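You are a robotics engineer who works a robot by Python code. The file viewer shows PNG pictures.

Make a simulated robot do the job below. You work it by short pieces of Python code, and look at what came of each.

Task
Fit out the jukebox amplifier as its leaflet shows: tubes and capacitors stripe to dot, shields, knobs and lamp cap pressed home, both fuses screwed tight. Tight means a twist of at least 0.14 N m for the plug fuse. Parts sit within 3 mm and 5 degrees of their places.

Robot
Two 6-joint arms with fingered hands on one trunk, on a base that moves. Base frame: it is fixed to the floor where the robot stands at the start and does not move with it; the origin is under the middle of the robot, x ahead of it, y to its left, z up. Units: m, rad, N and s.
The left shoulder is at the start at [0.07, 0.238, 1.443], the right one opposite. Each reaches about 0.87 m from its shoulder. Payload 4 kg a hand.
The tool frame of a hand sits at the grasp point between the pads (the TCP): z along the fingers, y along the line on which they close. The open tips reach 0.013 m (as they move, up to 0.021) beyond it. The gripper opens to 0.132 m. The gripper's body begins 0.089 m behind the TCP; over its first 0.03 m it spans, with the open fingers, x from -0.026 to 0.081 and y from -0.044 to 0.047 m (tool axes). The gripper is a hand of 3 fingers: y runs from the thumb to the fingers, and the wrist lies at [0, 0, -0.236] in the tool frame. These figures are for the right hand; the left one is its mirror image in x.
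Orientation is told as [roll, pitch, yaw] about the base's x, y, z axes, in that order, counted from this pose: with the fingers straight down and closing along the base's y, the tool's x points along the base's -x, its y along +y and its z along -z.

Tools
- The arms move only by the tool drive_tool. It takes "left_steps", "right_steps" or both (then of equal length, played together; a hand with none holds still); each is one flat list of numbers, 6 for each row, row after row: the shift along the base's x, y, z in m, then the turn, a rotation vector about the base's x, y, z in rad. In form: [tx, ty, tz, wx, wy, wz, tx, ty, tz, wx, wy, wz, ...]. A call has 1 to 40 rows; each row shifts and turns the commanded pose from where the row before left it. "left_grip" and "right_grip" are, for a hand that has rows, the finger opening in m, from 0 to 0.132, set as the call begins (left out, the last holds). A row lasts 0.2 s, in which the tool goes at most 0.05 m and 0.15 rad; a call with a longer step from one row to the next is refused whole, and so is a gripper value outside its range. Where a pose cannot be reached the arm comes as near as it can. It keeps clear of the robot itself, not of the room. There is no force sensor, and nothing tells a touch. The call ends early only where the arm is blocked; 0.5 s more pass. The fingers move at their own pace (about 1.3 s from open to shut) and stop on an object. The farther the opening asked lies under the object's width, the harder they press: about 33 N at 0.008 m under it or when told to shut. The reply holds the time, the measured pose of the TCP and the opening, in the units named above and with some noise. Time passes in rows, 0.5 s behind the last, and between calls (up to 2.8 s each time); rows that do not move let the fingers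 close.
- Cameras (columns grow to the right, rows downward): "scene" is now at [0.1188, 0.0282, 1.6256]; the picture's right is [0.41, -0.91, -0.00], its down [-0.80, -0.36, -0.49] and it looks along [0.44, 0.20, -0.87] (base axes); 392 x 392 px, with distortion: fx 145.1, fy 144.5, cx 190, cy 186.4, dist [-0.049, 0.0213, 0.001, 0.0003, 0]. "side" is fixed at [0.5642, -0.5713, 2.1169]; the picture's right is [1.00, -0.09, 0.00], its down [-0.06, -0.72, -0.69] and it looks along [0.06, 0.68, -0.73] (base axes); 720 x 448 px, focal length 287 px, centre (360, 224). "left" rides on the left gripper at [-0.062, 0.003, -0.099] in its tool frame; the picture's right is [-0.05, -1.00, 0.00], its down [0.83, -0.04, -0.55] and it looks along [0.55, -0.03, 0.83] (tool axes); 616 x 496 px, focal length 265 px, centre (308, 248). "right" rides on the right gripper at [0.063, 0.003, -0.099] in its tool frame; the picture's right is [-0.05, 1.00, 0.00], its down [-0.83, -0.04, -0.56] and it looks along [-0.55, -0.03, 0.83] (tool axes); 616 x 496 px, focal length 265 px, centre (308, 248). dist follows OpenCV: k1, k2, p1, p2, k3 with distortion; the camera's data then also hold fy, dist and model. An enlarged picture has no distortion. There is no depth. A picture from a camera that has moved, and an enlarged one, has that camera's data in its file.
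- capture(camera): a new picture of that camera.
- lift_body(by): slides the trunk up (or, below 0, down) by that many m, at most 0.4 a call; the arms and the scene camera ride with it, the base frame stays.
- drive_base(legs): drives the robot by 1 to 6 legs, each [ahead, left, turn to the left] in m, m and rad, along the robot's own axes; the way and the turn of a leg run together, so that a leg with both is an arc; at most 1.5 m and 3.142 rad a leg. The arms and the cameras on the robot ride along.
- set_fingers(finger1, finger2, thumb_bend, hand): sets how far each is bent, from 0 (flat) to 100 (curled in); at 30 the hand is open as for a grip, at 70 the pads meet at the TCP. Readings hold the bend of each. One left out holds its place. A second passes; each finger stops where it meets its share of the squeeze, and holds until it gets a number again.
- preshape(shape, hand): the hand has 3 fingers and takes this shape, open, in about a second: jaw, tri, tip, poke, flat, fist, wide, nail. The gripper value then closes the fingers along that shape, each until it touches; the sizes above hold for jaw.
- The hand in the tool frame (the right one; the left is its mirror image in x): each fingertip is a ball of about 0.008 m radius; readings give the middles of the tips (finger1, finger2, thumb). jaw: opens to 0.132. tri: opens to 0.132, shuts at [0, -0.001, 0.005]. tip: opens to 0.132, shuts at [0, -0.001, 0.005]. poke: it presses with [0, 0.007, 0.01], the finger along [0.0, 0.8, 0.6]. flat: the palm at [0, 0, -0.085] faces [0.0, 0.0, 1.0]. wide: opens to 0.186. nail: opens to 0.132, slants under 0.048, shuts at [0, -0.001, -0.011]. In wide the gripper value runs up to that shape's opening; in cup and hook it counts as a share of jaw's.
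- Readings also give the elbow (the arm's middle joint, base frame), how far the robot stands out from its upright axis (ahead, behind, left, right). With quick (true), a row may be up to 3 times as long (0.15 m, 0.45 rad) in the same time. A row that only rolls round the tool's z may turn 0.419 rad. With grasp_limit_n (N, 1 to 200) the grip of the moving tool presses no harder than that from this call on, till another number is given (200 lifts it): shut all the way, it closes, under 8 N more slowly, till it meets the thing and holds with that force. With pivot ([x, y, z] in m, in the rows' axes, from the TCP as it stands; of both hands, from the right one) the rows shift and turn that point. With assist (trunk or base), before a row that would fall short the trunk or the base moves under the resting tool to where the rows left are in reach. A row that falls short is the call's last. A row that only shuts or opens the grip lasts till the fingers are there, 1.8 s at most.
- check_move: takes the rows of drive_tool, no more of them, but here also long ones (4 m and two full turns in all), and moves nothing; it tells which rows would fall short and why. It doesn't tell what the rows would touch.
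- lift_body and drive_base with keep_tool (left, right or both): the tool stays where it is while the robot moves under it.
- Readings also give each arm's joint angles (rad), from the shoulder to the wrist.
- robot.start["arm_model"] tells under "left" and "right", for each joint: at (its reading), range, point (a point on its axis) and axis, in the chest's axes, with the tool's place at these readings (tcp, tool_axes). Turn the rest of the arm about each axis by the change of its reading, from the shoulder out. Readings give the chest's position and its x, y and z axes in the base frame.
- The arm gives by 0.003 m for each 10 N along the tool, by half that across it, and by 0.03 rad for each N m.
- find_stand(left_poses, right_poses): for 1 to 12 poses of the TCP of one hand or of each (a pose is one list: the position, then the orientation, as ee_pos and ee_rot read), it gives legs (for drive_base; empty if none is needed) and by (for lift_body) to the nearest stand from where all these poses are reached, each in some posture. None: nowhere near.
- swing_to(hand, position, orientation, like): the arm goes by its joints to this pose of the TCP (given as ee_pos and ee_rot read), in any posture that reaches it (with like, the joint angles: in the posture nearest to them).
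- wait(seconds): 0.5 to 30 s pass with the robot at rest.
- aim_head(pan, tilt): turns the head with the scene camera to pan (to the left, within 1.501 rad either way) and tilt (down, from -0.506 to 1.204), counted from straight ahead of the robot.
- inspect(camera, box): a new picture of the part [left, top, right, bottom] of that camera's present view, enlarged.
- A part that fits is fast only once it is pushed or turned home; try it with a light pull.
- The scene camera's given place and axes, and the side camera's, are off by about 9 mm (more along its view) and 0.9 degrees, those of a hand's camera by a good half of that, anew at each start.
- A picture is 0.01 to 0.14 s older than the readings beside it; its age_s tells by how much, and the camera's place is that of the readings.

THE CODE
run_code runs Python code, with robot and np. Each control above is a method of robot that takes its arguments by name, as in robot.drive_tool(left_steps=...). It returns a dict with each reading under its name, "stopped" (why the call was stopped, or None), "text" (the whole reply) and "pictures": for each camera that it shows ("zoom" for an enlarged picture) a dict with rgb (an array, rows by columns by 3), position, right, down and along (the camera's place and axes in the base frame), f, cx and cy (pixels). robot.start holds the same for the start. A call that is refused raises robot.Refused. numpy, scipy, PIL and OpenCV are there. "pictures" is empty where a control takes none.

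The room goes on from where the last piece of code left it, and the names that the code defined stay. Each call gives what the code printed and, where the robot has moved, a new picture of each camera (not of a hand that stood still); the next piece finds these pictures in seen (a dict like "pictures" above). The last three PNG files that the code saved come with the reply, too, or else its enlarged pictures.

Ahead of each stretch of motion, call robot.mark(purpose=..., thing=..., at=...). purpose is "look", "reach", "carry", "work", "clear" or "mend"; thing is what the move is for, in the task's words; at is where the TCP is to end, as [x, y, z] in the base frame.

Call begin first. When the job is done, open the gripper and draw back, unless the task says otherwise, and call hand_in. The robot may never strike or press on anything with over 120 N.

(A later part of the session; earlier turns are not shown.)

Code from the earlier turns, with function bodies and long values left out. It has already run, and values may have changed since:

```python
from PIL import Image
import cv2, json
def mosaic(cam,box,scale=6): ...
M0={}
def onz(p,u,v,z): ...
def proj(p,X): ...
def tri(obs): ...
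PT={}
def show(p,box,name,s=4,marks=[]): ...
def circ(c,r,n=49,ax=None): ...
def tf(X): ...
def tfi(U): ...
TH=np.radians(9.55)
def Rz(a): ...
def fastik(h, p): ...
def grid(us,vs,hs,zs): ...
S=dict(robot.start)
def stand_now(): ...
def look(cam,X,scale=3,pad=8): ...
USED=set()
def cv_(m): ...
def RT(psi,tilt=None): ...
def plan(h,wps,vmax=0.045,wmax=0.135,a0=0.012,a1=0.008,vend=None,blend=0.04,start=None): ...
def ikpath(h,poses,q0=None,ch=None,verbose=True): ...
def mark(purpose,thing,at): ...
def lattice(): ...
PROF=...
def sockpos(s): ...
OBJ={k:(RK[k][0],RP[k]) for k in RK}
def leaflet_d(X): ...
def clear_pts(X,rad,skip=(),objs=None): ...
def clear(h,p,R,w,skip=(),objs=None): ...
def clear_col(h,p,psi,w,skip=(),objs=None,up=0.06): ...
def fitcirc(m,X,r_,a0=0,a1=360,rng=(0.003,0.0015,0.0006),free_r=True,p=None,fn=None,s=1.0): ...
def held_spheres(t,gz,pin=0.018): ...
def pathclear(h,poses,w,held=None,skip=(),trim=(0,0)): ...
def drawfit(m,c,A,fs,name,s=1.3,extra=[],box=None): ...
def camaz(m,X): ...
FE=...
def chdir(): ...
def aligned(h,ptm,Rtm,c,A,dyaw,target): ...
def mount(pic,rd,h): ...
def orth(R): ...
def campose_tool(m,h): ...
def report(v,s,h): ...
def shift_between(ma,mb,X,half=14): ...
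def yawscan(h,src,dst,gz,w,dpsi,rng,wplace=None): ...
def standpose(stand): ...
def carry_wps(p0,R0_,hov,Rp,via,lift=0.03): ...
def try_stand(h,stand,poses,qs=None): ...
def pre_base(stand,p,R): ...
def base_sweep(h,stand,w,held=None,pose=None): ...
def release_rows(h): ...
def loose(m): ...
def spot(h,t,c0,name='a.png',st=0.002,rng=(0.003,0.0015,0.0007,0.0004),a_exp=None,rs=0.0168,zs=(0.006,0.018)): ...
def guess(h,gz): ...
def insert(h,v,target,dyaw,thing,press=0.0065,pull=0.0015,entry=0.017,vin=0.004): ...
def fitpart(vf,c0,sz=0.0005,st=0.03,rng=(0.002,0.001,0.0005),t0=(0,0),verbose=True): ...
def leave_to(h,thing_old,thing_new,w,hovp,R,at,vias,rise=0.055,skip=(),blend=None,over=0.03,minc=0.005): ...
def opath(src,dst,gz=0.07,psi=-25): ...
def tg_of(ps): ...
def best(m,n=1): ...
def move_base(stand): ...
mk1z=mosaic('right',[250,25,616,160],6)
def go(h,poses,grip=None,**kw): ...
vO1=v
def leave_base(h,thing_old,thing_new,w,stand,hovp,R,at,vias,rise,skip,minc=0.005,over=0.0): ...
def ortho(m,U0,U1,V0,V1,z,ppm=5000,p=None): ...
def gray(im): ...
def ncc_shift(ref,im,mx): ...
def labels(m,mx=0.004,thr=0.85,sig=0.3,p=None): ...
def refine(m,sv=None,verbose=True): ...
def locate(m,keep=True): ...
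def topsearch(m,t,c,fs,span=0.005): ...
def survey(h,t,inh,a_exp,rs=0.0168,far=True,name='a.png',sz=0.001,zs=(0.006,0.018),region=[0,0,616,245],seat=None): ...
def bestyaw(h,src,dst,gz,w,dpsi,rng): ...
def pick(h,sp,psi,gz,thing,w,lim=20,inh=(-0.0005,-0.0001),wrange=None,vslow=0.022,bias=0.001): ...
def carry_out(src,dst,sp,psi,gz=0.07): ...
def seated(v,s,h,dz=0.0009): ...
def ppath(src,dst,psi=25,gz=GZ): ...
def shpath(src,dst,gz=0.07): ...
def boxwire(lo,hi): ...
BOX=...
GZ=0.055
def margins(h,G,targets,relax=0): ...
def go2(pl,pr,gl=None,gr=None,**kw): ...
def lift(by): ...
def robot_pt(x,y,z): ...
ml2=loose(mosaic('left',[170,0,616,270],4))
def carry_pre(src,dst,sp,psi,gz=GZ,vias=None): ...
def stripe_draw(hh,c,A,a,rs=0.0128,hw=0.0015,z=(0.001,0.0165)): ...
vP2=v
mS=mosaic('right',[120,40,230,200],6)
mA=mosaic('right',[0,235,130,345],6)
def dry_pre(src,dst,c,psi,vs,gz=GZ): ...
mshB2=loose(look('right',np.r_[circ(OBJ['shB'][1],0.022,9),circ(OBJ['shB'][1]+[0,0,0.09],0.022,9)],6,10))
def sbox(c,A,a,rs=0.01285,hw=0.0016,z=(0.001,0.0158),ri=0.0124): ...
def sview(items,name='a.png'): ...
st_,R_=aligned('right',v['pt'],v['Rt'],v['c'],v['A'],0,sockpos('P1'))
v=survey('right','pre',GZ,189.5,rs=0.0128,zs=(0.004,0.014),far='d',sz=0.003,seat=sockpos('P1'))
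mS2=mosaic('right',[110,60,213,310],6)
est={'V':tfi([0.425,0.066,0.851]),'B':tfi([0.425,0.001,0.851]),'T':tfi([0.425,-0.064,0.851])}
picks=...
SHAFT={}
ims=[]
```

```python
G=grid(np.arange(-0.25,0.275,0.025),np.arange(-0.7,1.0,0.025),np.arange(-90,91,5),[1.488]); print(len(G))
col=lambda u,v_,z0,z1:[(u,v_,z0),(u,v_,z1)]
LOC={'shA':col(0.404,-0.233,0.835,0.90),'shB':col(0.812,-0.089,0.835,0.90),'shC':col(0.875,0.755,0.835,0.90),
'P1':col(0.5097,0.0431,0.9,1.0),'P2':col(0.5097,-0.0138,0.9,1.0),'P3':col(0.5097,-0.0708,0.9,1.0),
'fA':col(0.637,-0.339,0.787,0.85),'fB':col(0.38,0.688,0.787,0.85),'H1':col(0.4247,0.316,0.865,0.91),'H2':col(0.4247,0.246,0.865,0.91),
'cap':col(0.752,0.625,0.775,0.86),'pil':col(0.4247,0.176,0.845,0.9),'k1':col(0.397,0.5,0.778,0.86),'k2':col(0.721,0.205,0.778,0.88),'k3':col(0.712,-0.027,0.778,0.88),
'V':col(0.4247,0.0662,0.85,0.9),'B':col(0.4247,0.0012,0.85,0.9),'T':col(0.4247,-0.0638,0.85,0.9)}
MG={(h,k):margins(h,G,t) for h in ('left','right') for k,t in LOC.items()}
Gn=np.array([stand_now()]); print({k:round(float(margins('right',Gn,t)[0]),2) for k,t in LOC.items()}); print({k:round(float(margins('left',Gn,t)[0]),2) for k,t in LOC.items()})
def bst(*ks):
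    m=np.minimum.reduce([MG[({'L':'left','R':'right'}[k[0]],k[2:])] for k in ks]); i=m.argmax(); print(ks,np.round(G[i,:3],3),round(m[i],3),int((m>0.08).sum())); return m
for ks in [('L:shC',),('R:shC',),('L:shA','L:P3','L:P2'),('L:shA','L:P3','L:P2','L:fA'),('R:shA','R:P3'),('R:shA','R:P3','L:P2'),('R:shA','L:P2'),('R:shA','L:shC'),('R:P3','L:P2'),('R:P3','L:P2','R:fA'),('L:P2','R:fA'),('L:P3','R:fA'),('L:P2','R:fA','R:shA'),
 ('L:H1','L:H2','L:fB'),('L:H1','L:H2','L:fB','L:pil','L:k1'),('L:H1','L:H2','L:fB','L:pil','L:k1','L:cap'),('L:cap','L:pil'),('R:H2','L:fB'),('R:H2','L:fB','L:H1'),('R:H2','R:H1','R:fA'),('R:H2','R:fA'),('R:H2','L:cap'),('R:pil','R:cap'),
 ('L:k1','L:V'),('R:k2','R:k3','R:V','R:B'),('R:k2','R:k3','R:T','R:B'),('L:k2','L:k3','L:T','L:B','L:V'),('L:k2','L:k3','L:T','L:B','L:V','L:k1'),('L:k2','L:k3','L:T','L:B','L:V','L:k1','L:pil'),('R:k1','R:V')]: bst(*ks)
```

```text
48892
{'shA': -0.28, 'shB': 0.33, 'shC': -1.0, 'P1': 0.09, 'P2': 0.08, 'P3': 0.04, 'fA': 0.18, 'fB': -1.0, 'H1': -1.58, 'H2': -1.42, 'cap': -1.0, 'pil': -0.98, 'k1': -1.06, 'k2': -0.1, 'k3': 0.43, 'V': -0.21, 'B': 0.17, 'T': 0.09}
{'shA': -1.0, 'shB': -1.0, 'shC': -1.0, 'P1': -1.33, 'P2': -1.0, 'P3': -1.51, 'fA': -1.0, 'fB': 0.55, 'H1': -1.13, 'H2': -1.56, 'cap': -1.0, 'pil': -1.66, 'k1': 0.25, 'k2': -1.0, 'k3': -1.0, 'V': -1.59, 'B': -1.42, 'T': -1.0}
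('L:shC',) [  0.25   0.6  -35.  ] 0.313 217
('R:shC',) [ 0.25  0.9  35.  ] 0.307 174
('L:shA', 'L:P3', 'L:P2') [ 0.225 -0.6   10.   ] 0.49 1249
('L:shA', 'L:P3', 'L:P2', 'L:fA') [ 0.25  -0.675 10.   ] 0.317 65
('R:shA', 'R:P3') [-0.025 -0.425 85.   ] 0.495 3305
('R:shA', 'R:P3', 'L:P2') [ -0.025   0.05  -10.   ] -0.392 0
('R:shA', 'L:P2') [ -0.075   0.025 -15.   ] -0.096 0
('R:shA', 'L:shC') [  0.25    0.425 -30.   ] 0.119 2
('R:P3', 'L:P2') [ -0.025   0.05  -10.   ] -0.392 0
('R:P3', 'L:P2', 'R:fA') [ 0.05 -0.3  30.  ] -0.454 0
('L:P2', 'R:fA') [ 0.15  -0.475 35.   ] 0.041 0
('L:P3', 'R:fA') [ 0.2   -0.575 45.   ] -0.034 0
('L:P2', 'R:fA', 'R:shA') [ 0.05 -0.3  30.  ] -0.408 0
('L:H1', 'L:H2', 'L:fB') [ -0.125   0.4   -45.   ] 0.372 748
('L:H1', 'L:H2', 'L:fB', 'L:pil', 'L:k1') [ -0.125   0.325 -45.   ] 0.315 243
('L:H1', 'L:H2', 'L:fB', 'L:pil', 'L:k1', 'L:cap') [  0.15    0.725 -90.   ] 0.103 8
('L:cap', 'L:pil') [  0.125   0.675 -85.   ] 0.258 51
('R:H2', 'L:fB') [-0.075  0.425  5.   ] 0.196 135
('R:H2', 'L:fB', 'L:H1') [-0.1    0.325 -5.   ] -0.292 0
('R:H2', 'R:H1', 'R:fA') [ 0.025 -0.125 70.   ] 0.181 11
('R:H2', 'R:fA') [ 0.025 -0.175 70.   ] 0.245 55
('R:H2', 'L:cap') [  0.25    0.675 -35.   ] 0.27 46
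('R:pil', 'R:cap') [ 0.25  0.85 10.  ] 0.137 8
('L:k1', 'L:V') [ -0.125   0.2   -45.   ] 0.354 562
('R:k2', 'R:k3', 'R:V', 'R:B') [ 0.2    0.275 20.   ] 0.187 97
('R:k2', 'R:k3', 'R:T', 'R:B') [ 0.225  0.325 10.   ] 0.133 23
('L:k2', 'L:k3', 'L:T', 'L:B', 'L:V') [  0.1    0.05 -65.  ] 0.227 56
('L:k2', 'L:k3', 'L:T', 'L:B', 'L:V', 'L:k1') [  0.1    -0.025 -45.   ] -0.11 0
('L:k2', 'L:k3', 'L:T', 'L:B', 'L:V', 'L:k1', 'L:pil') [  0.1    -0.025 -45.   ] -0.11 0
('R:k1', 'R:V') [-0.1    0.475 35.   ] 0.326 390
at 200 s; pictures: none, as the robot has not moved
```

```python
for k,x in S.items():
    if k not in ('pictures','text'): print(k,x)
ms=mosaic('side',[180,150,420,448],3); ms['view']=M0['side']['view']; Image.fromarray(ms['rgb']).save('a.png')
ml=mosaic('left',[0,0,616,496],2); Image.fromarray(ml['rgb']).save('b.png')
```

```text
stopped None
clock 199.8
left_ee_pos [0.2934, 0.6239, 0.9979]
left_ee_rot [-0.001, 0.0, 0.472]
left_gripper_width 0.132
left_shape jaw
left_bend [30.0, 30.0, 30.0]
left_fingertips [[-0.0119, 0.0744, 0.0043], [0.0125, 0.0741, 0.0051], [0.0, -0.0748, 0.0036]]
left_joint angles [-0.604, 0.496, 0.0, 2.316, 0.403, -1.648, 1.901]
left_elbow [-0.0189, 0.5677, 1.238]
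right_ee_pos [0.4946, 0.1267, 0.8999]
right_ee_rot [0.038, -0.013, -0.943]
right_gripper_width 0.0178
right_shape jaw
right_bend [66.0, 65.0, 64.0]
right_fingertips [[0.0116, 0.0144, 0.005], [-0.0116, 0.0155, 0.0055], [-0.0004, -0.0163, 0.003]]
right_joint angles [-0.737, -0.016, 0.0, 2.101, -0.016, -1.325, -0.161]
right_elbow [0.2149, -0.0165, 1.2297]
trunk travel left (down, up) [-0.933, 0.007]
robot x, y, heading [0.2196, 0.246, 0.471]
stands out [0.326, 0.27, 0.463, 0.292]
chest position [0.2195, 0.2502, 1.4866]
chest axes [[0.8899, 0.4561, -0.0005], [-0.4561, 0.8899, -0.0007], [0.0001, 0.0008, 1.0]]
head pan, tilt [0.422, 1.061]
arm_model {'left': {'at': [0.16528, 0.12514, 0.0, 1.84464, 0.13614, -2.00661, 1.60797], 'range': [[-1.15192, 2.96706], [-0.40143, 2.56563], [0.0, 0.0], [0.03491, 2.51327], [-2.86234, 2.86234], [-2.00713, 2.00713], [-3.00197, 3.00197]], 'point': [[0.0673, 0.169, 0.0004], [0.0673, 0.2388, 0.0004], [0.0832, 0.2508, -0.0937], [0.1497, 0.2786, -0.3083], [0.2538, 0.2788, -0.2923], [0.4478, 0.2716, -0.2012], [0.448, 0.2716, -0.2562]], 'axis': [[0.0, -1.0, 0.0008], [0.9861, 0.0001, 0.1663], [0.0, 0.0, 0.0], [0.0208, -0.9923, -0.1222], [-0.9047, 0.0334, -0.4247], [-0.0372, -0.9993, 0.0007], [-0.0028, 0.0008, 1.0]], 'slides': [False, False, False, False, False, False, False], 'tcp': [0.4485, 0.2715, -0.4375], 'tool_axes': [[-1.0, 0.0, -0.0028], [0.0, 1.0, -0.0008], [0.0028, -0.0008, -1.0]]}, 'right': {'at': [-0.06877, 1.09903, 0.0, 1.94569, 1.10444, -1.6722, -1.23691], 'range': [[-1.15192, 2.96706], [-0.40143, 2.56563], [0.0, 0.0], [0.03491, 2.51327], [-2.86234, 2.86234], [-2.00713, 2.00713], [-3.00197, 3.00197]], 'point': [[0.0673, -0.1667, 0.0007], [0.0673, -0.2365, 0.0008], [0.0644, -0.3222, -0.0428], [0.0874, -0.5222, -0.1463], [0.1923, -0.514, -0.1492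], [0.3939, -0.444, -0.127], [0.394, -0.4441, -0.182]], 'axis': [[0.0, -1.0, 0.0008], [-0.9978, 0.0001, 0.0669], [0.0, 0.0, 0.0], [0.0596, -0.4537, 0.8892], [0.9396, 0.3263, 0.1035], [0.3279, -0.9447, 0.0017], [0.0026, -0.0009, -1.0]], 'slides': [False, False, False, False, False, False, False], 'tcp': [0.3945, -0.4442, -0.3634], 'tool_axes': [[-1.0, -0.0001, -0.0026], [-0.0001, 1.0, -0.0009], [0.0026, -0.0009, -1.0]]}}
right joints allow a turn about the tool's z of [3.142, -2.793]
right hand out of reach, approached as far as the arm can row 7 (row 7: the arm would meet the robot's body; short by 0.009 m and 0.017 rad)
left joints allow a turn about the tool's z of [4.887, -1.047]
at 200 s; pictures: a.png, b.png
```

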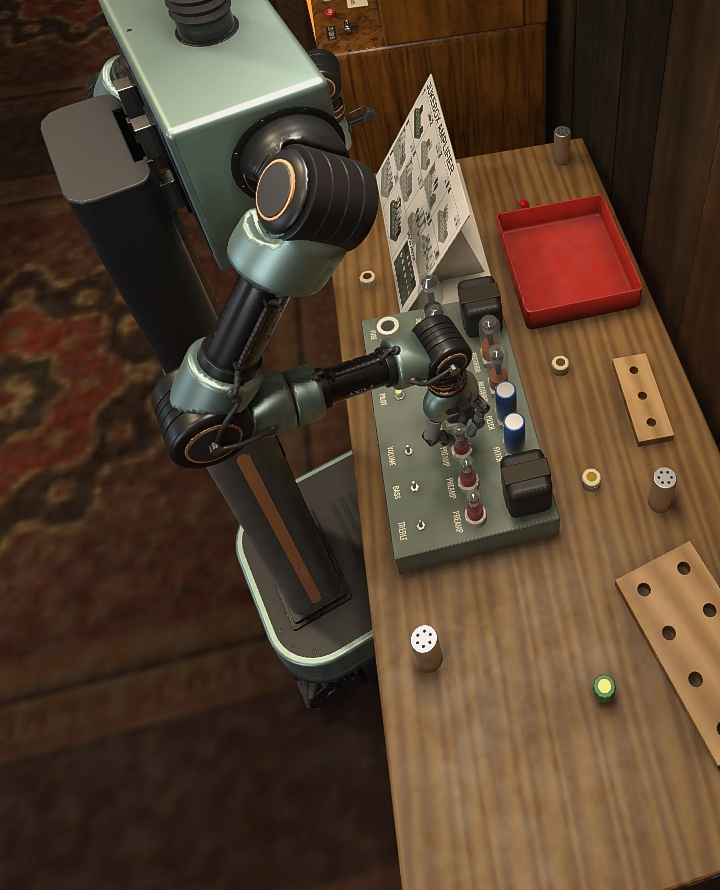

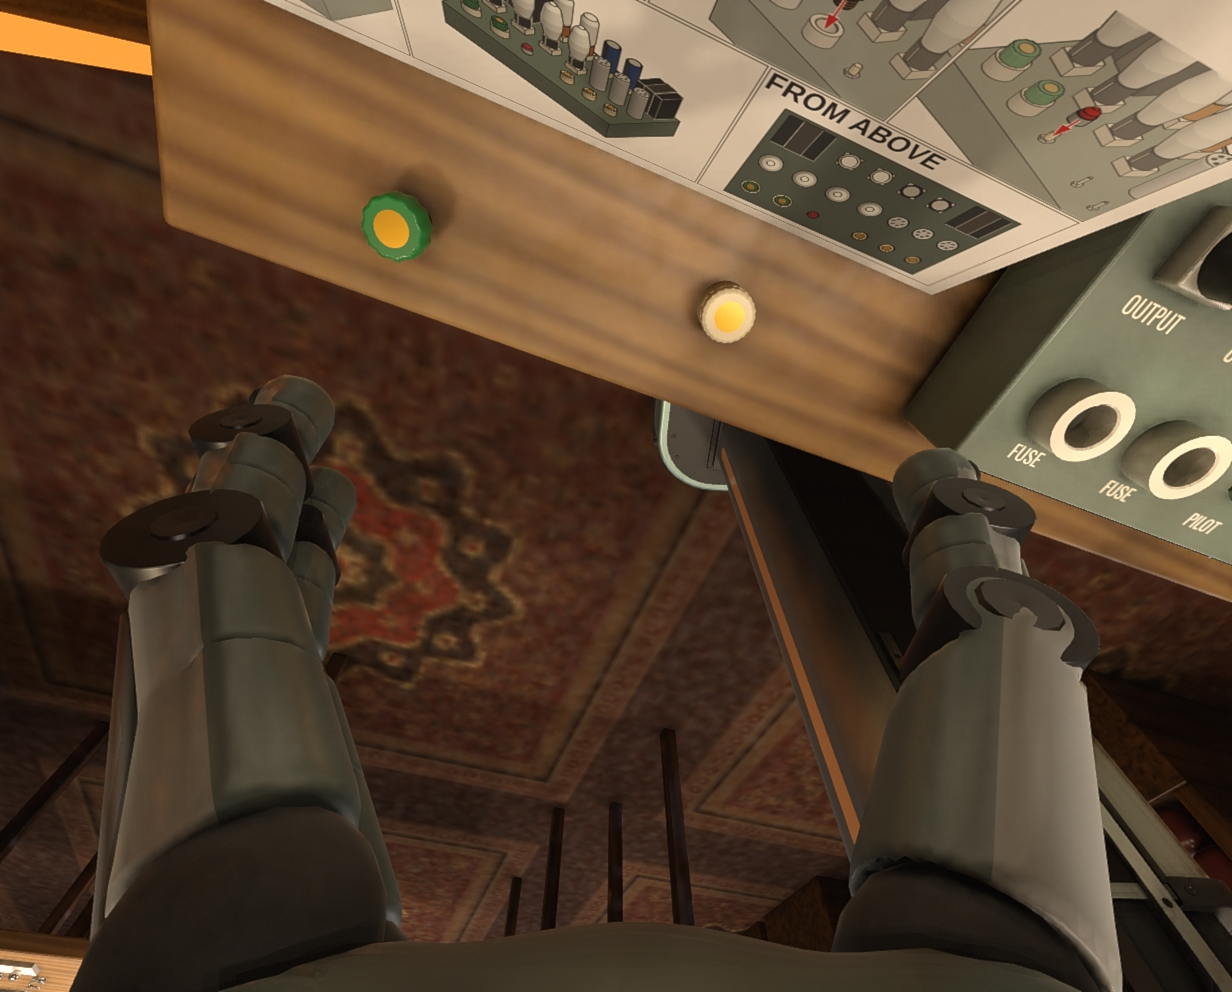

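```python
ms=mosaic('side',[270,40,400,230],4); ms['view']=M0['side']['view']
sc=locate(mosaic('scene',[100,50,260,240],4),keep=False)
JB=lambda u0,v0,z:[tfi([u0,v0,0.0]),tfi([u0,v0,z]),tfi([0.946,v0,z]),tfi([0.946,v0,0])]
a=show(cv_(ms),[0,0,ms['rgb'].shape[1],ms['rgb'].shape[0]],None,1.2,[np.array(JB(0.45,0.87,1.4)),tfi([0.875,0.755,0.85]),tfi([0.752,0.625,0.775])])
b=show(cv_(sc),[0,0,sc['rgb'].shape[1],sc['rgb'].shape[0]],None,1.2,[np.array([tfi([0.45,0.87,0.7]),tfi([0.45,0.87,1.4]),tfi([0.946,0.87,1.4]),tfi([0.946,0.87,0.7])]),tfi([0.875,0.755,0.85]),tfi([0.752,0.625,0.775])])
Hh=max(a.shape[0],b.shape[0]); Image.fromarray(np.hstack([np.pad(i,((0,Hh-i.shape[0]),(0,0),(0,0))) for i in (a,b)])).save('a.png'); print(a.shape,b.shape)
```

```text
NO landmarks scene
  NO landmarks scene
(912, 864, 3) (910, 774, 3)
at 200 s; pictures: a.png
```

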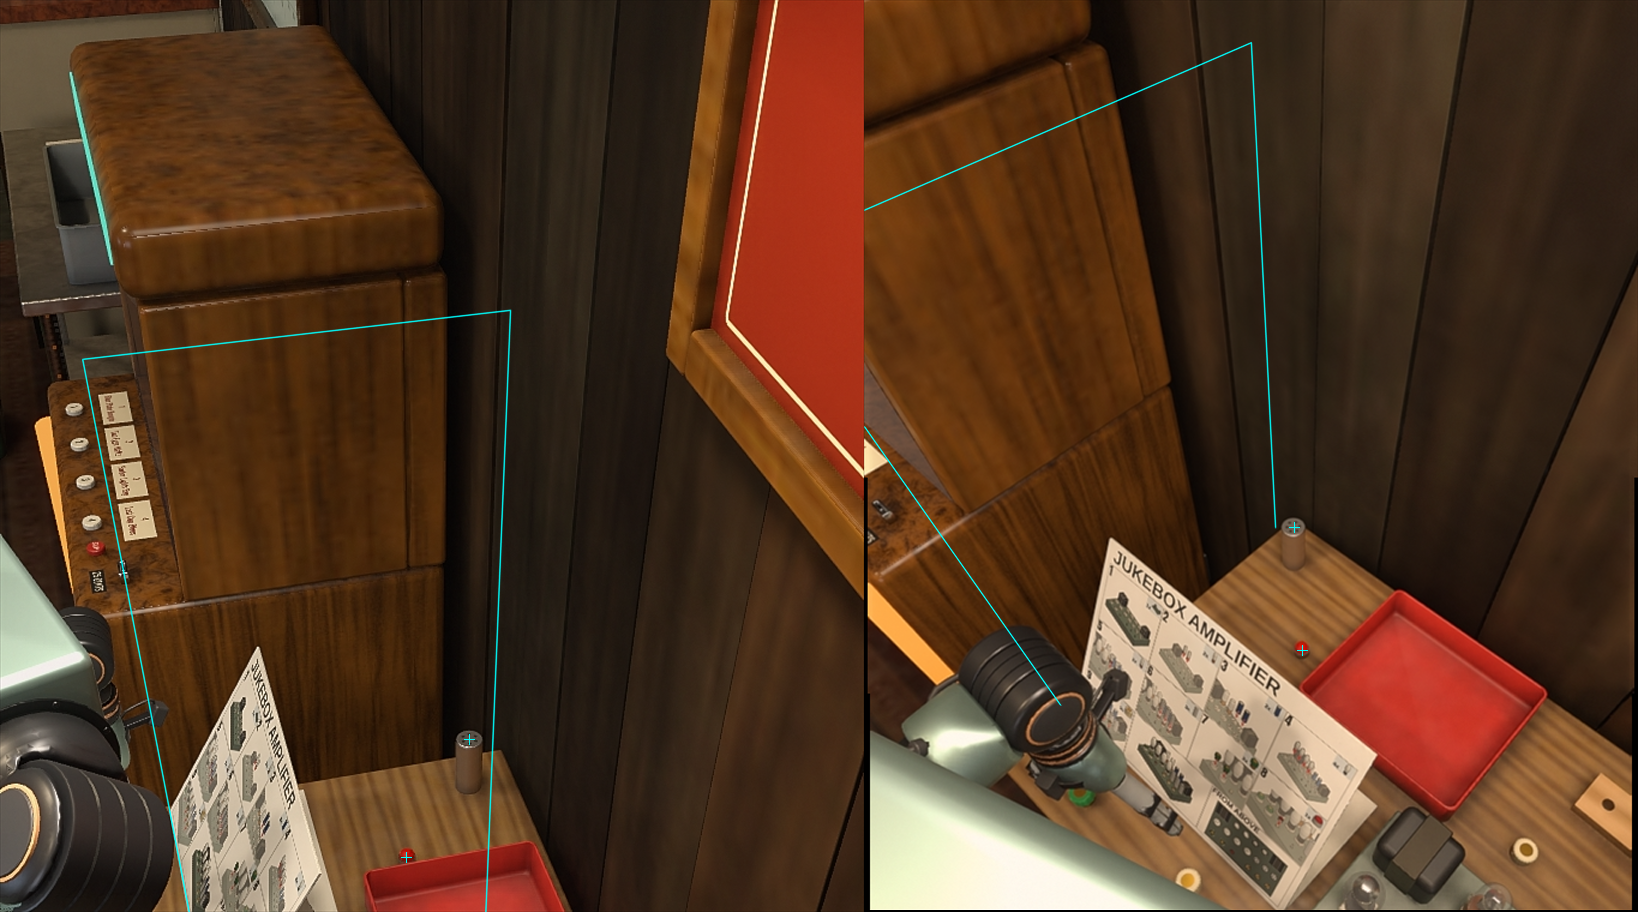

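```python
pa,pb=cv_(ms),cv_(sc)
for nm,(xa,ya),(xb,yb) in [('jb mid back',(443,564),(1170,383)),('jb mid front',(184,602),(962,516)),('jb top back',(443,272),(1103,46)),('shC top',(469,739.5),(1293,527)),('cap',(407,856),(1302,649)),('leaf top',(258,647),(1112,538))]:
    ob=[(pa,(xa+.5)/1.2,(ya+.5)/1.2),(pb,(xb-864+.5)/1.2,(yb+.5)/1.2)]; X=tri(ob); print(nm,np.round(tf(X),4),[np.round(proj(p,X)-[u,v_],1) for p,u,v_ in ob])
print(tf(onz(pa,80/1.2,612/1.2,0.95)))
zc=look('scene',[tfi([0.752,0.625,0.77])],6); zs_=look('side',[tfi([0.752,0.625,0.77])],6); zs_['view']=M0['side']['view']; loose(zc)
ims=[]
for z_ in (zc,zs_):
    uv=proj(cv_(z_),tfi([0.752,0.625,0.77])); ims.append(show(cv_(z_),[uv[0]-30,uv[1]-30,uv[0]+30,uv[1]+30],None,8,[circ(tfi([0.752,0.625,0.76]),0.01)])[:470,:470])
Image.fromarray(np.hstack(ims)).save('a.png')
```

```text
jb mid back [0.9216 1.0788 0.9203] [array([-0. ,  0.1]), array([-0. , -0.1])]
jb mid front [0.5269 1.1095 0.8982] [array([-0.4,  0.4]), array([ 0.1, -0.6])]
jb top back [0.9194 1.0775 1.3606] [array([0.2, 1.2]), array([-0.8, -1.6])]
shC top [0.8763 0.7582 0.8469] [array([ 0.1, -0.1]), array([-0. ,  0.2])]
cap [0.7535 0.6265 0.7738] [array([-0.2,  0.2]), array([ 0.1, -0.2])]
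leaf top [0.6016 0.8024 1.0262] [array([ 0.2, -0.2]), array([-0.1,  0.3])]
[0.3775 1.0494 0.95  ]
at 200 s; pictures: a.png
```

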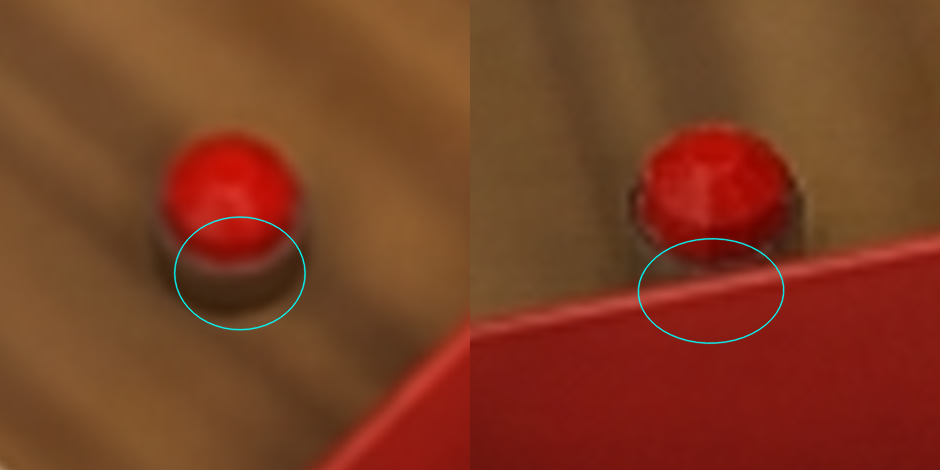

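```python
OBJ['shC']=('shield',tfi([0.8763,0.7582,0.7595])); BOX['juke']=([0.30,1.07,0],[0.946,1.8,1.6])
LOC['shC']=col(0.8763,0.7582,0.835,0.90); LOC['cap']=col(0.7535,0.6265,0.775,0.86)
def baseok(G,gap=0.03):
    a=np.radians(G[:,2]); ok=np.ones(len(G),bool)
    per=[(0.27,y) for y in np.linspace(-0.17,0.17,7)]+[(-0.27,y) for y in np.linspace(-0.17,0.17,7)]+[(x,s*0.25) for x in np.linspace(-0.19,0.19,7) for s in (-1,1)]+[(sx*0.247,sy*0.227) for sx in (-1,1) for sy in (-1,1)]
    for x,y in per:
        u=G[:,0]+x*np.cos(a)-y*np.sin(a); v_=G[:,1]+x*np.sin(a)+y*np.cos(a)
        for (u0,u1,v0,v1) in [(0.34,1,0.735,0.83),(0.34,1,-0.58,-0.485),(0.63,1,-0.6,0.8),(0.28,1,1.05,2)]:
            ok&=~((u>u0-gap)&(u<u1)&(v_>v0-gap)&(v_<v1+gap))
    return ok
def margins2(h,G,targets):
    m=margins(h,G,targets); a=np.radians(G[:,2])
    for U in targets:
        dx=U[0]-G[:,0]; dy=U[1]-G[:,1]
        p=np.stack([dx*np.cos(a)+dy*np.sin(a),-dx*np.sin(a)+dy*np.cos(a),U[2]+0.236-G[:,3]],-1); el=fastik(h,p)[4]
        E=np.stack([G[:,0]+el[:,0]*np.cos(a)-el[:,1]*np.sin(a),G[:,1]+el[:,0]*np.sin(a)+el[:,1]*np.cos(a),G[:,3]+el[:,2]],-1); W_=np.array([U[0],U[1],U[2]+0.236])
        for t in np.linspace(0,1,8):
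            X=(E*(1-t)+W_*t)@Rz(TH).T; m=np.minimum(m,(leaflet_d(X)-(0.06 if t<0.4 else 0.048))*6)
    return m
G=grid(np.arange(-0.25,0.276,0.0125),np.arange(-0.7,1.0,0.025),np.arange(-90,91,5),[1.488]); G=G[baseok(G)]; print(len(G))
MG={(h,k):margins2(h,G,t) for h in ('left','right') for k,t in LOC.items()}
def bst(*ks,hmax=90):
    m=np.minimum.reduce([MG[({'L':'left','R':'right'}[k[0]],k[2:])] for k in ks]); m=np.where(np.abs(G[:,2])<=hmax,m,-9); i=m.argmax(); print(ks,np.round(G[i,:3],3),round(m[i],3),int((m>0.08).sum())); return m
for ks in [('L:shC',),('R:shC',),('L:cap',),('R:cap',),('L:shA','L:P3','L:P2'),('L:shA','L:P3','L:P2','L:fA'),('L:P3','L:P2','L:fA'),('R:shA','L:shC'),('R:fA','L:shC'),
 ('L:H1','L:fB'),('L:H1','L:H2','L:fB','L:pil','L:k1'),('L:cap','L:pil'),('R:H2','L:fB'),('R:H2','R:fA'),('R:H2','L:cap'),('R:H1','L:cap'),('R:pil','R:cap'),('R:H2','L:fB','L:cap'),('R:H2','R:fB','R:H1'),('R:H2','R:fB','R:H1','R:pil','R:k1'),
 ('L:k1','L:V','L:pil'),('L:k1','L:V','L:pil','L:H1'),('L:pil','R:k3'),('L:k1','R:k3','R:B'),('L:k1','R:k3','R:k2','R:B','R:V'),('L:cap','R:k2'),('L:cap','R:k3'),('L:pil','R:T'),('L:V','R:T'),('L:k2','L:k3','L:T','L:B','L:V'),('L:k2','L:T','L:B','L:V','L:pil'),('L:k2','L:k3','L:T','L:B','L:pil')]: bst(*ks)
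```

```text
74025
('L:shC',) [  0.263   0.45  -30.   ] 0.221 18
('R:shC',) [ -0.25  -0.7  -90.  ] -1.0 0
('L:cap',) [  0.163   0.475 -65.   ] 0.265 735
('R:cap',) [ 0.163  0.45  85.   ] 0.289 71
('L:shA', 'L:P3', 'L:P2') [ -0.062  -0.35  -25.   ] 0.462 1715
('L:shA', 'L:P3', 'L:P2', 'L:fA') [  0.163   0.05  -80.   ] -0.07 0
('L:P3', 'L:P2', 'L:fA') [  0.15  -0.1  -50.  ] 0.102 5
('R:shA', 'L:shC') [  0.263   0.425 -30.   ] 0.174 7
('R:fA', 'L:shC') [ -0.25  -0.7  -90.  ] -1.0 0
('L:H1', 'L:fB') [ -0.125   0.425 -45.   ] 0.443 2537
('L:H1', 'L:H2', 'L:fB', 'L:pil', 'L:k1') [ -0.125   0.325 -45.   ] 0.315 464
('L:cap', 'L:pil') [  0.1     0.575 -75.   ] 0.146 3
('R:H2', 'L:fB') [-0.075  0.425  5.   ] 0.196 235
('R:H2', 'R:fA') [ 0.025 -0.175 70.   ] 0.245 108
('R:H2', 'L:cap') [0.275 0.45  0.   ] -0.039 0
('R:H1', 'L:cap') [0.275 0.45  0.   ] -0.632 0
('R:pil', 'R:cap') [ 0.213  0.45  50.   ] -0.279 0
('R:H2', 'L:fB', 'L:cap') [0.275 0.45  0.   ] -0.039 0
('R:H2', 'R:fB', 'R:H1') [-0.087  0.725 30.   ] 0.328 455
('R:H2', 'R:fB', 'R:H1', 'R:pil', 'R:k1') [-0.125  0.575 40.   ] 0.252 151
('L:k1', 'L:V', 'L:pil') [ -0.125   0.2   -45.   ] 0.354 1050
('L:k1', 'L:V', 'L:pil', 'L:H1') [ -0.125   0.2   -45.   ] 0.354 1000
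('L:pil', 'R:k3') [ 0.238 -0.175 35.   ] -0.048 0
('L:k1', 'R:k3', 'R:B') [0.275 0.25  0.   ] 0.299 150
('L:k1', 'R:k3', 'R:k2', 'R:B', 'R:V') [ 0.238  0.225 20.   ] 0.048 0
('L:cap', 'R:k2') [ 0.263  0.45  -5.   ] 0.13 4
('L:cap', 'R:k3') [ 0.275  0.275 -5.   ] 0.141 14
('L:pil', 'R:T') [-0.112  0.05   0.   ] -0.074 0
('L:V', 'R:T') [-0.1  0.   0. ] -0.214 0
('L:k2', 'L:k3', 'L:T', 'L:B', 'L:V') [  0.1    0.05 -65.  ] 0.227 106
('L:k2', 'L:T', 'L:B', 'L:V', 'L:pil') [  0.138   0.375 -90.   ] 0.34 264
('L:k2', 'L:k3', 'L:T', 'L:B', 'L:pil') [  0.125   0.225 -80.   ] 0.161 26
at 200 s; pictures: none, as the robot has not moved
```

```python
c=OBJ['shA'][1].copy(); c[2]=0.7595
p=cv_(mA)
hs_=[PT[k] for k in PT if k.startswith('shA_')]; ctr=np.mean(hs_,0); print('holes centre',tf(ctr),[round(np.linalg.norm((h_-ctr)[:2]),4) for h_ in hs_])
for z in (0.8475,0.8485,0.8495):
    cc,rr,e=fitcirc(mA,np.r_[ctr[:2],z],0.0177); print(z,tf(cc),rr,e)
az=camaz(mA,c)
for z in (0.7585,0.7595,0.7605):
    cc,rr,e=fitcirc(mA,np.r_[ctr[:2],z],0.0195,az-70,az+70,free_r=False); print(z,tf(cc),rr,e)
FE['shield']={'hand':[('near',0.0195,0,70),('full',0.0177,0.089,0)],'far':[('near',0.0195,0,75),('full',0.0177,0.089,0)]}
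c=np.r_[ctr[:2],0.7595]
cA,AA=fitpart([(mA,FE['shield']['hand'],1)],c,sz=0.002,st=0.0005); print(tf(cA),np.degrees(AA[:2,2]))
a=drawfit(mA,cA,AA,FE['shield']['hand']+[('sil',0.0195,0.005,0.08),('near',0.0195,0.0865,80)],None,1.0)
cB,AB=fitpart([(mshB2,FE['shield']['hand'][:1]+[('sil',0.0195,0.005,0.08)],1)],np.r_[OBJ['shB'][1][:2],0.7595],sz=0.0002,st=0.0005,rng=(0.003,0.0015,0.0007)); print(tf(cB))
b=drawfit(mshB2,cB,AB,FE['shield']['hand']+[('sil',0.0195,0.005,0.08)],None,0.9)
Hh=max(a.shape[0],b.shape[0]); Image.fromarray(np.hstack([np.pad(i,((0,Hh-i.shape[0]),(0,0),(0,0))) for i in (a,b)])).save('a.png')
```

```text
holes centre [ 0.4041 -0.2322  0.8484] [np.float64(0.01), np.float64(0.01), np.float64(0.01), np.float64(0.01), np.float64(0.01), np.float64(0.01)]
0.8475 [ 0.4038 -0.2334  0.8475] 0.018064595972264667 0.3412878911983607
0.8485 [ 0.4042 -0.2316  0.8485] 0.017942778633762004 0.32865808289701676
0.8495 [ 0.4046 -0.2298  0.8495] 0.01782271598372281 0.34027647424046537
0.7585 [ 0.4038 -0.2338  0.7585] 0.019499985989081783 0.4113942056436326
0.7595 [ 0.404  -0.2328  0.7595] 0.019499985932887078 0.4301461267367069
0.7605 [ 0.4042 -0.2317  0.7605] 0.01949998595526325 0.4489356989795841
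  fit mm:  ri/near -0.07~0.10; ri/full 0.11~0.06;
[ 0.4038 -0.2336  0.7586] [-0.0001  0.002 ]
  fit mm:  ri/near -0.07~0.24; ri/sil -0.17~0.30;
[ 0.8127 -0.089   0.7595]
at 200 s; pictures: a.png
```

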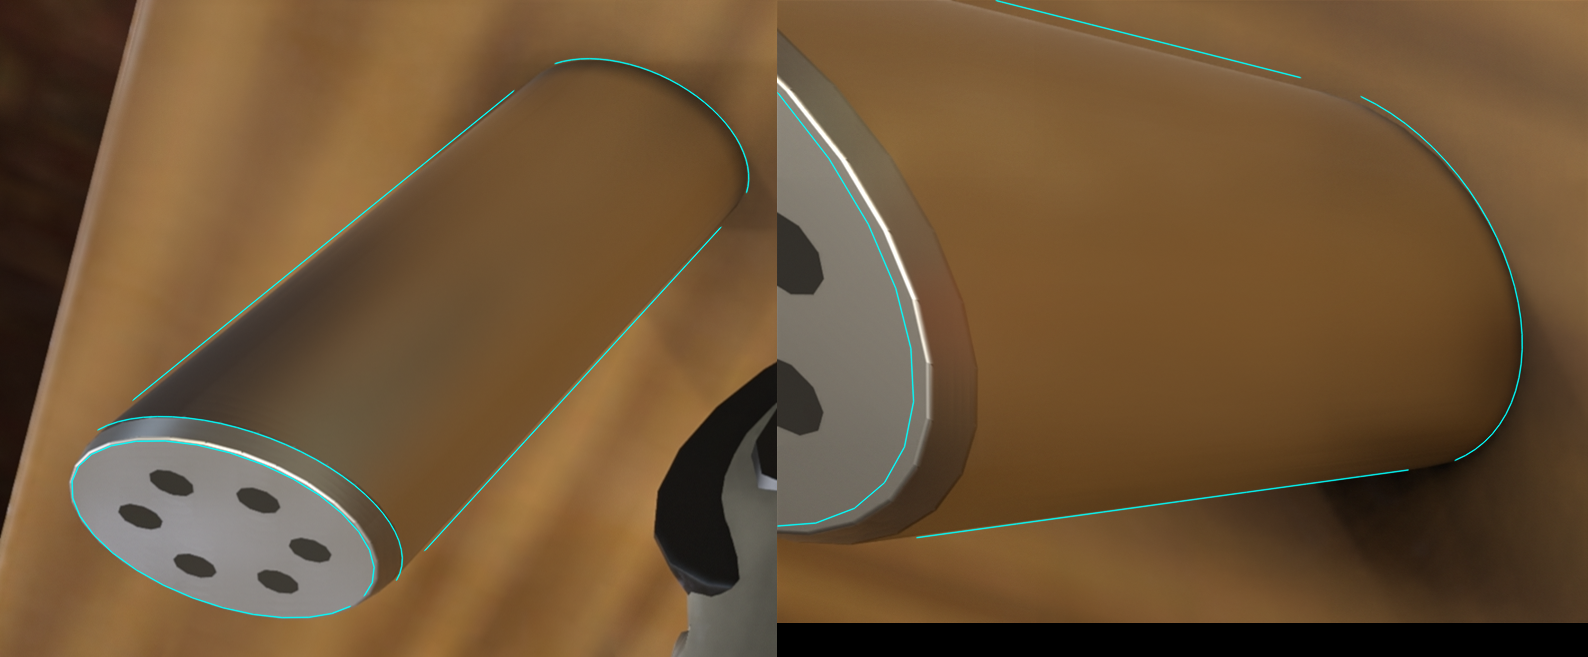

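```python
SHH=0.0882; ZT=0.760
PROF['shield']=[(0.0192,0),(0.0192,SHH)]
FE['shield']={'hand':[('near',0.0191,0,70),('full',0.0178,SHH,0),('sil',0.019,0.005,0.04)],'far':[('near',0.0191,0,75),('full',0.0178,SHH,0)]}
def holeang(m,c,A):
    p=cv_(m); a=np.radians(np.arange(0,360,1.0)); I=0
    for r_ in (0.009,0.01,0.011):
        P=c+A[:,2]*SHH+(np.stack([np.cos(a),np.sin(a),0*a],1)*r_)@A.T; uv=(proj(p,P)-0.5).astype(np.float32)
        I=I+cv2.remap(m['rgb'].astype(np.float32).mean(2),uv[None,:,0],uv[None,:,1],cv2.INTER_LINEAR)[0]
    z=(-(I-I.mean())*np.exp(6j*a)).mean(); return round((np.degrees(np.angle(z))/6-np.degrees(TH))%60,1),round(abs(z)/I.std(),2)
for k in ('shA','shB','shC'):
    c=np.r_[OBJ[k][1][:2],ZT]
    for cam in ('side','scene'):
        d=look(cam,[c+[0,0,0.05]],6)
        if d is None or (cam=='scene' and k=='shA'): continue
        if cam=='side': d['view']=M0['side']['view']
        else: loose(d)
        cc,rr,e=fitcirc(d,c+[0,0,SHH],0.0178,free_r=False,rng=(0.004,0.002,0.001))
        print(k,cam,np.round(tf(cc),4),round(e,2),holeang(d,cc-[0,0,SHH],np.eye(3)))
OBJ['shB']=('shield',tfi([0.8125,-0.0892,ZT])); OBJ['shA']=('shield',tfi([0.4041,-0.2322,ZT]))
ZCH=0.8297; GS=0.080
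def seatpos(s): return np.r_[sockpos(s)[:2],ZCH]
for psi in range(-120,-40,10): print(psi,'%.4f %s'%clear_col('right',seatpos('P1')+[0,0,GS-0.002],psi,0.048,['P1'],up=0.09))
ob=dict(OBJ); ob['P1']=('shield',seatpos('P1'))
for psi in list(range(-120,-39,20))+list(range(40,121,20)): print(psi,'P2 left %.4f %s'%clear_col('left',seatpos('P2')+[0,0,GS-0.002],psi,0.048,['P2'],objs=ob,up=0.09),end=' | '); ob2=dict(ob); ob2['P2']=('shield',seatpos('P2')); print('P3 left %.4f %s'%clear_col('left',seatpos('P3')+[0,0,GS-0.002],psi,0.048,['P3'],objs=ob2,up=0.09))
```

```text
shA side [ 0.4042 -0.2324  0.8482] 0.11 (np.float64(18.0), np.float64(0.65))
shB side [ 0.8118 -0.0884  0.8482] 0.1 (np.float64(46.1), np.float64(0.65))
shB scene [ 0.8118 -0.0876  0.8482] 0.28 (np.float64(46.1), np.float64(0.61))
shC side [0.8764 0.7589 0.8482] 0.27 (np.float64(18.0), np.float64(0.68))
shC scene [0.8769 0.7594 0.8482] 0.1 (np.float64(18.0), np.float64(0.69))
-120 0.0155 F2
-110 0.0161 F2
-100 0.0182 F2
-90 0.0157 F2
-80 0.0157 F2
-70 0.0168 O4
-60 0.0096 O4
-50 0.0023 O4
-120 P2 left 0.0068 trafoR | P3 left 0.0068 trafoR
-100 P2 left 0.0078 trafoR | P3 left 0.0037 bandR
-80 P2 left 0.0064 trafoR | P3 left 0.0064 trafoR
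-60 P2 left 0.0090 trafoR | P3 left 0.0041 bandR
-40 P2 left -0.0028 P1 | P3 left -0.0028 P2
40 P2 left -0.0028 P1 | P3 left -0.0028 P2
60 P2 left 0.0101 bandR | P3 left 0.0101 P2
80 P2 left 0.0082 trafoR | P3 left 0.0083 trafoR
100 P2 left 0.0098 trafoR | P3 left 0.0056 bandR
120 P2 left 0.0162 P3 | P3 left 0.0098 bandR
at 200 s; pictures: 1013_zoom.png, 1015_zoom.png, 1017_zoom.png
```

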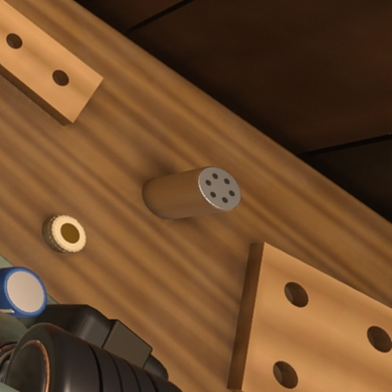

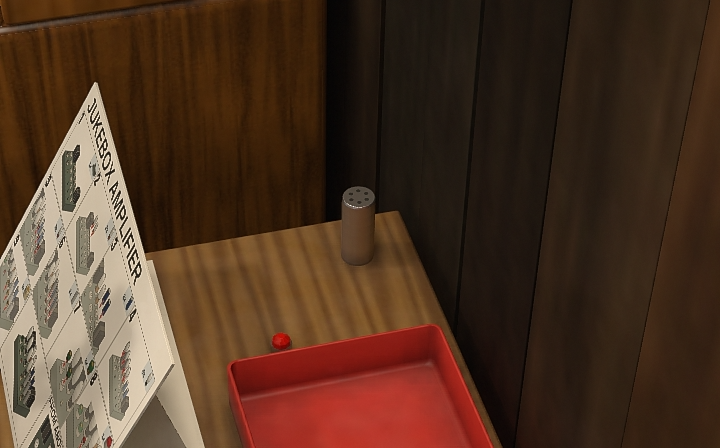

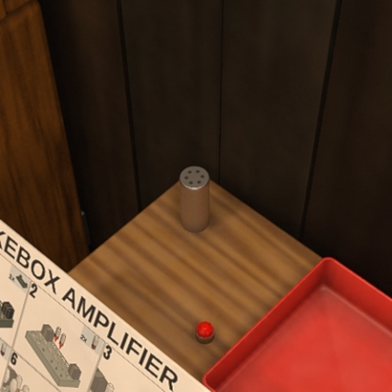

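```python
cB=OBJ['shB'][1]
leave_to('right','preamp tube','shield',0.037,cB+[0,0,SHH+0.027],RT(-60),cB+[0,0,GS],[tfi([0.60,0.0,0.968]),tfi([0.73,-0.055,0.945])],rise=0.05,skip=['P1'],over=0.015)
sp=spot('right','shield',cB); print(holeang(sp['h'],sp['c'],sp['A']))
```

```text
clearance hand 0.0119 O4 row 0 of 14
  clearance arm 0.0627 O4 row 0 of 14
right U [0.5076 0.0408 0.8994] meas-cmd mm [-0.5 -1.  -2.3] deg [ 0.31 -0.03 -0.09] w 0.0373 chest z 1.4869 t 201.0
tips [[0.0115, 0.0278, 0.0051], [-0.0117, 0.0262, 0.0063], [0.0007, -0.0278, 0.0035]] [59.0, 59.0, 58.0]
rows 14 joint margins [0.4  0.38 0.24 2.33 0.42 2.58] ik err 0.0000 q end [ 0.18  0.46  1.11  0.46 -1.34 -0.42]
right U [ 0.8136 -0.0899  0.8749] meas-cmd mm [ 1.1 -0.7 -0.3] deg [ 0.03 -0.05 -0.26] w 0.0371 chest z 1.4867 t 204.3
  fit mm:  ri/near -0.08~0.03; ri/full 0.01~0.03; ri/sil -0.00~0.01;
part - expected [ 1.23  1.1  -0.04] lean [-0.04  0.08] tool-cmd [ 1.85 -0.13 -0.43]
(np.float64(46.3), np.float64(0.55))
at 204 s; pictures: scene, right, side, a.png
```

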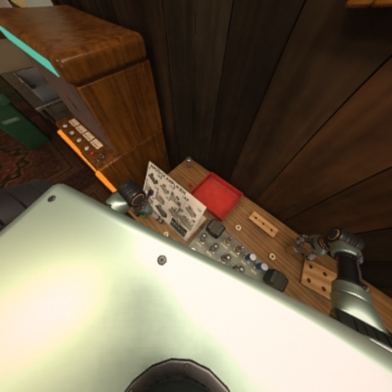

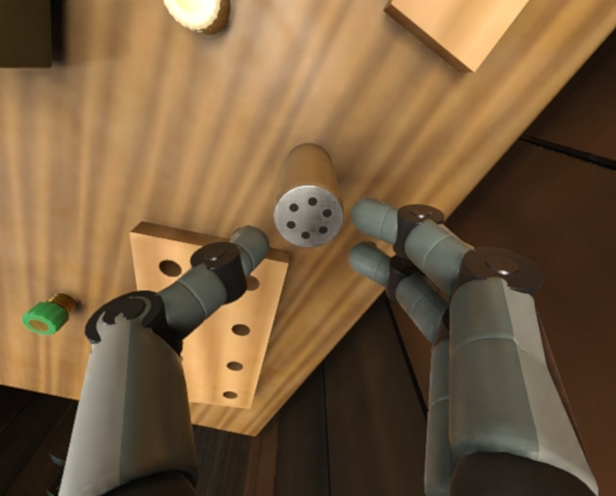

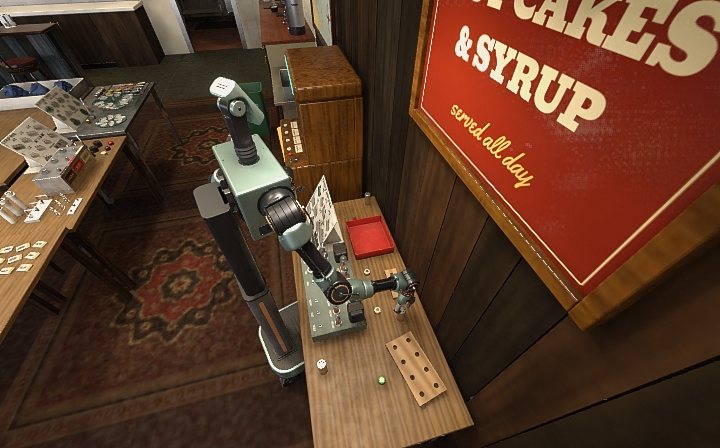

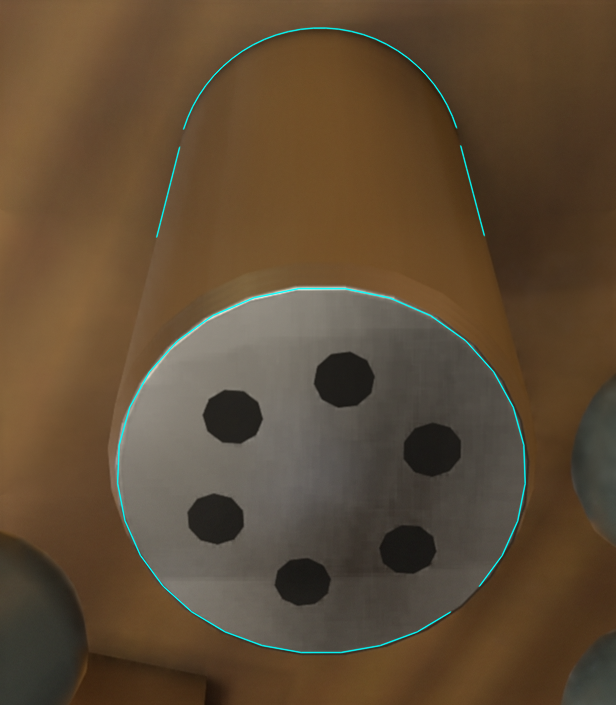

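```python
mF2=loose(look('right',np.r_[circ(tfi([0.637,-0.339,0.76]),0.022,9),circ(tfi([0.637,-0.339,0.797]),0.022,9)],6,6))
psi=-60; PSI=-76.3; hsS=held_spheres('shield',GS,0); hov=seatpos('P1')+[0,0,GS+0.0895]
w_=lambda g:[(g+[0,0,0.02],RT(psi),0.02),(g+tfi([-0.06,0.02,0.13]),None),(tfi([0.65,-0.035,1.008]),None),(tfi([0.54,-0.005,1.01]),None),(hov+[0,0,0.008],RT(PSI)),(hov,RT(PSI))]
bl=[0.01,0.06,0.05,0.03,0.006]
o_=OBJ.pop('shB'); g=sp['c']+[0,0,GS]; ps=plan('right',w_(g),blend=bl,start=(g,RT(psi)))
print([(round(float(a),3),b) for a,b in (clear_pts(hsS[:,:3]@R.T+p,hsS[:,3]) for p,R in ps)])
pathclear('right',ps,0.035); mm,em,Q=ikpath('right',ps)
c1=min(clear_pts(hsS[:,:3]@R.T+p,hsS[:,3])[0] for p,R in ps[2:]); assert c1>0.007 and mm.min()>0.05
g=pick('right',sp,psi,GS,'shield',0.056,wrange=(0.028,0.04),inh=(0,0))
mark('carry','shield',seatpos('P1')+[0,0,GS]); go('right',plan('right',w_(g),blend=bl))
v=survey('right','shield',GS,None,far='d'); report(v,seatpos('P1'),'right'); print(holeang(v['h'],v['c'],v['A']))
```

```text
[(0.009, 'table'), (0.028, 'table'), (0.055, 'table'), (0.09, 'table'), (0.097, 'bandR'), (0.061, 'bandR'), (0.026, 'bandR'), (0.019, 'bandR'), (0.013, 'F2'), (0.021, 'F2'), (0.02, 'P2'), (0.016, 'P1'), (0.015, 'P1'), (0.01, 'P1')]
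  clearance hand 0.0444 O4 row 13 of 14
  clearance arm 0.0843 wall row 0 of 14
rows 14 joint margins [0.41 0.37 0.07 2.22 0.3  2.54] ik err 0.0000 q end [-0.74 -0.03  2.42 -0.02 -1.68  0.04]
rows 4 joint margins [1.34 0.81 0.89 2.41 0.69 2.52] ik err 0.0000 q end [ 0.24  0.41  0.93  0.43 -1.22 -0.48]
right U [ 0.8138 -0.0877  0.8402] meas-cmd mm [-0.9  0.6  0.2] deg [ 0.03 -0.05 -0.26] w 0.0547 chest z 1.4867 t 206.2
right U [ 0.814  -0.0881  0.8399] meas-cmd mm [-0.7  0.2 -0.1] deg [ 0.03 -0.05 -0.26] w 0.0303 chest z 1.4866 t 207.7
tips [[0.0117, 0.0227, 0.005], [-0.0121, 0.024, 0.005], [-0.001, -0.0233, 0.0039]] [61.0, 60.0, 61.0]
rows 14 joint margins [0.41 0.37 0.07 2.21 0.3  2.54] ik err 0.0000 q end [-0.74 -0.03  2.42 -0.02 -1.68  0.04]
right U [0.5094 0.0438 0.9984] meas-cmd mm [-0.3  0.7 -0.8] deg [ 0.11  0.03 -0.06] w 0.0299 chest z 1.4884 t 211.7
  refine right 15 dv [-0.97  0.23  0.66  1.45  0.01  0.44] rms 0.26
  refine scene 4 dv [ 0.06  0.15 -0.1  -0.56  0.38  0.32] rms 0.13
  fit mm:  ri/near -0.01~0.06; ri/full 0.03~0.05; ri/sil -0.08~0.04; si/near 0.08~0.18; si/full 0.11~0.36;
base-socket [-2.24  0.18 89.84] lean [ 2.5  -0.91] tool-cmd [-1.11 -0.95 -0.46] in hand [ 1.06 -0.74 79.2 ]
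(np.float64(28.6), np.float64(0.57))
at 212 s; pictures: scene, right, side, a.png
```

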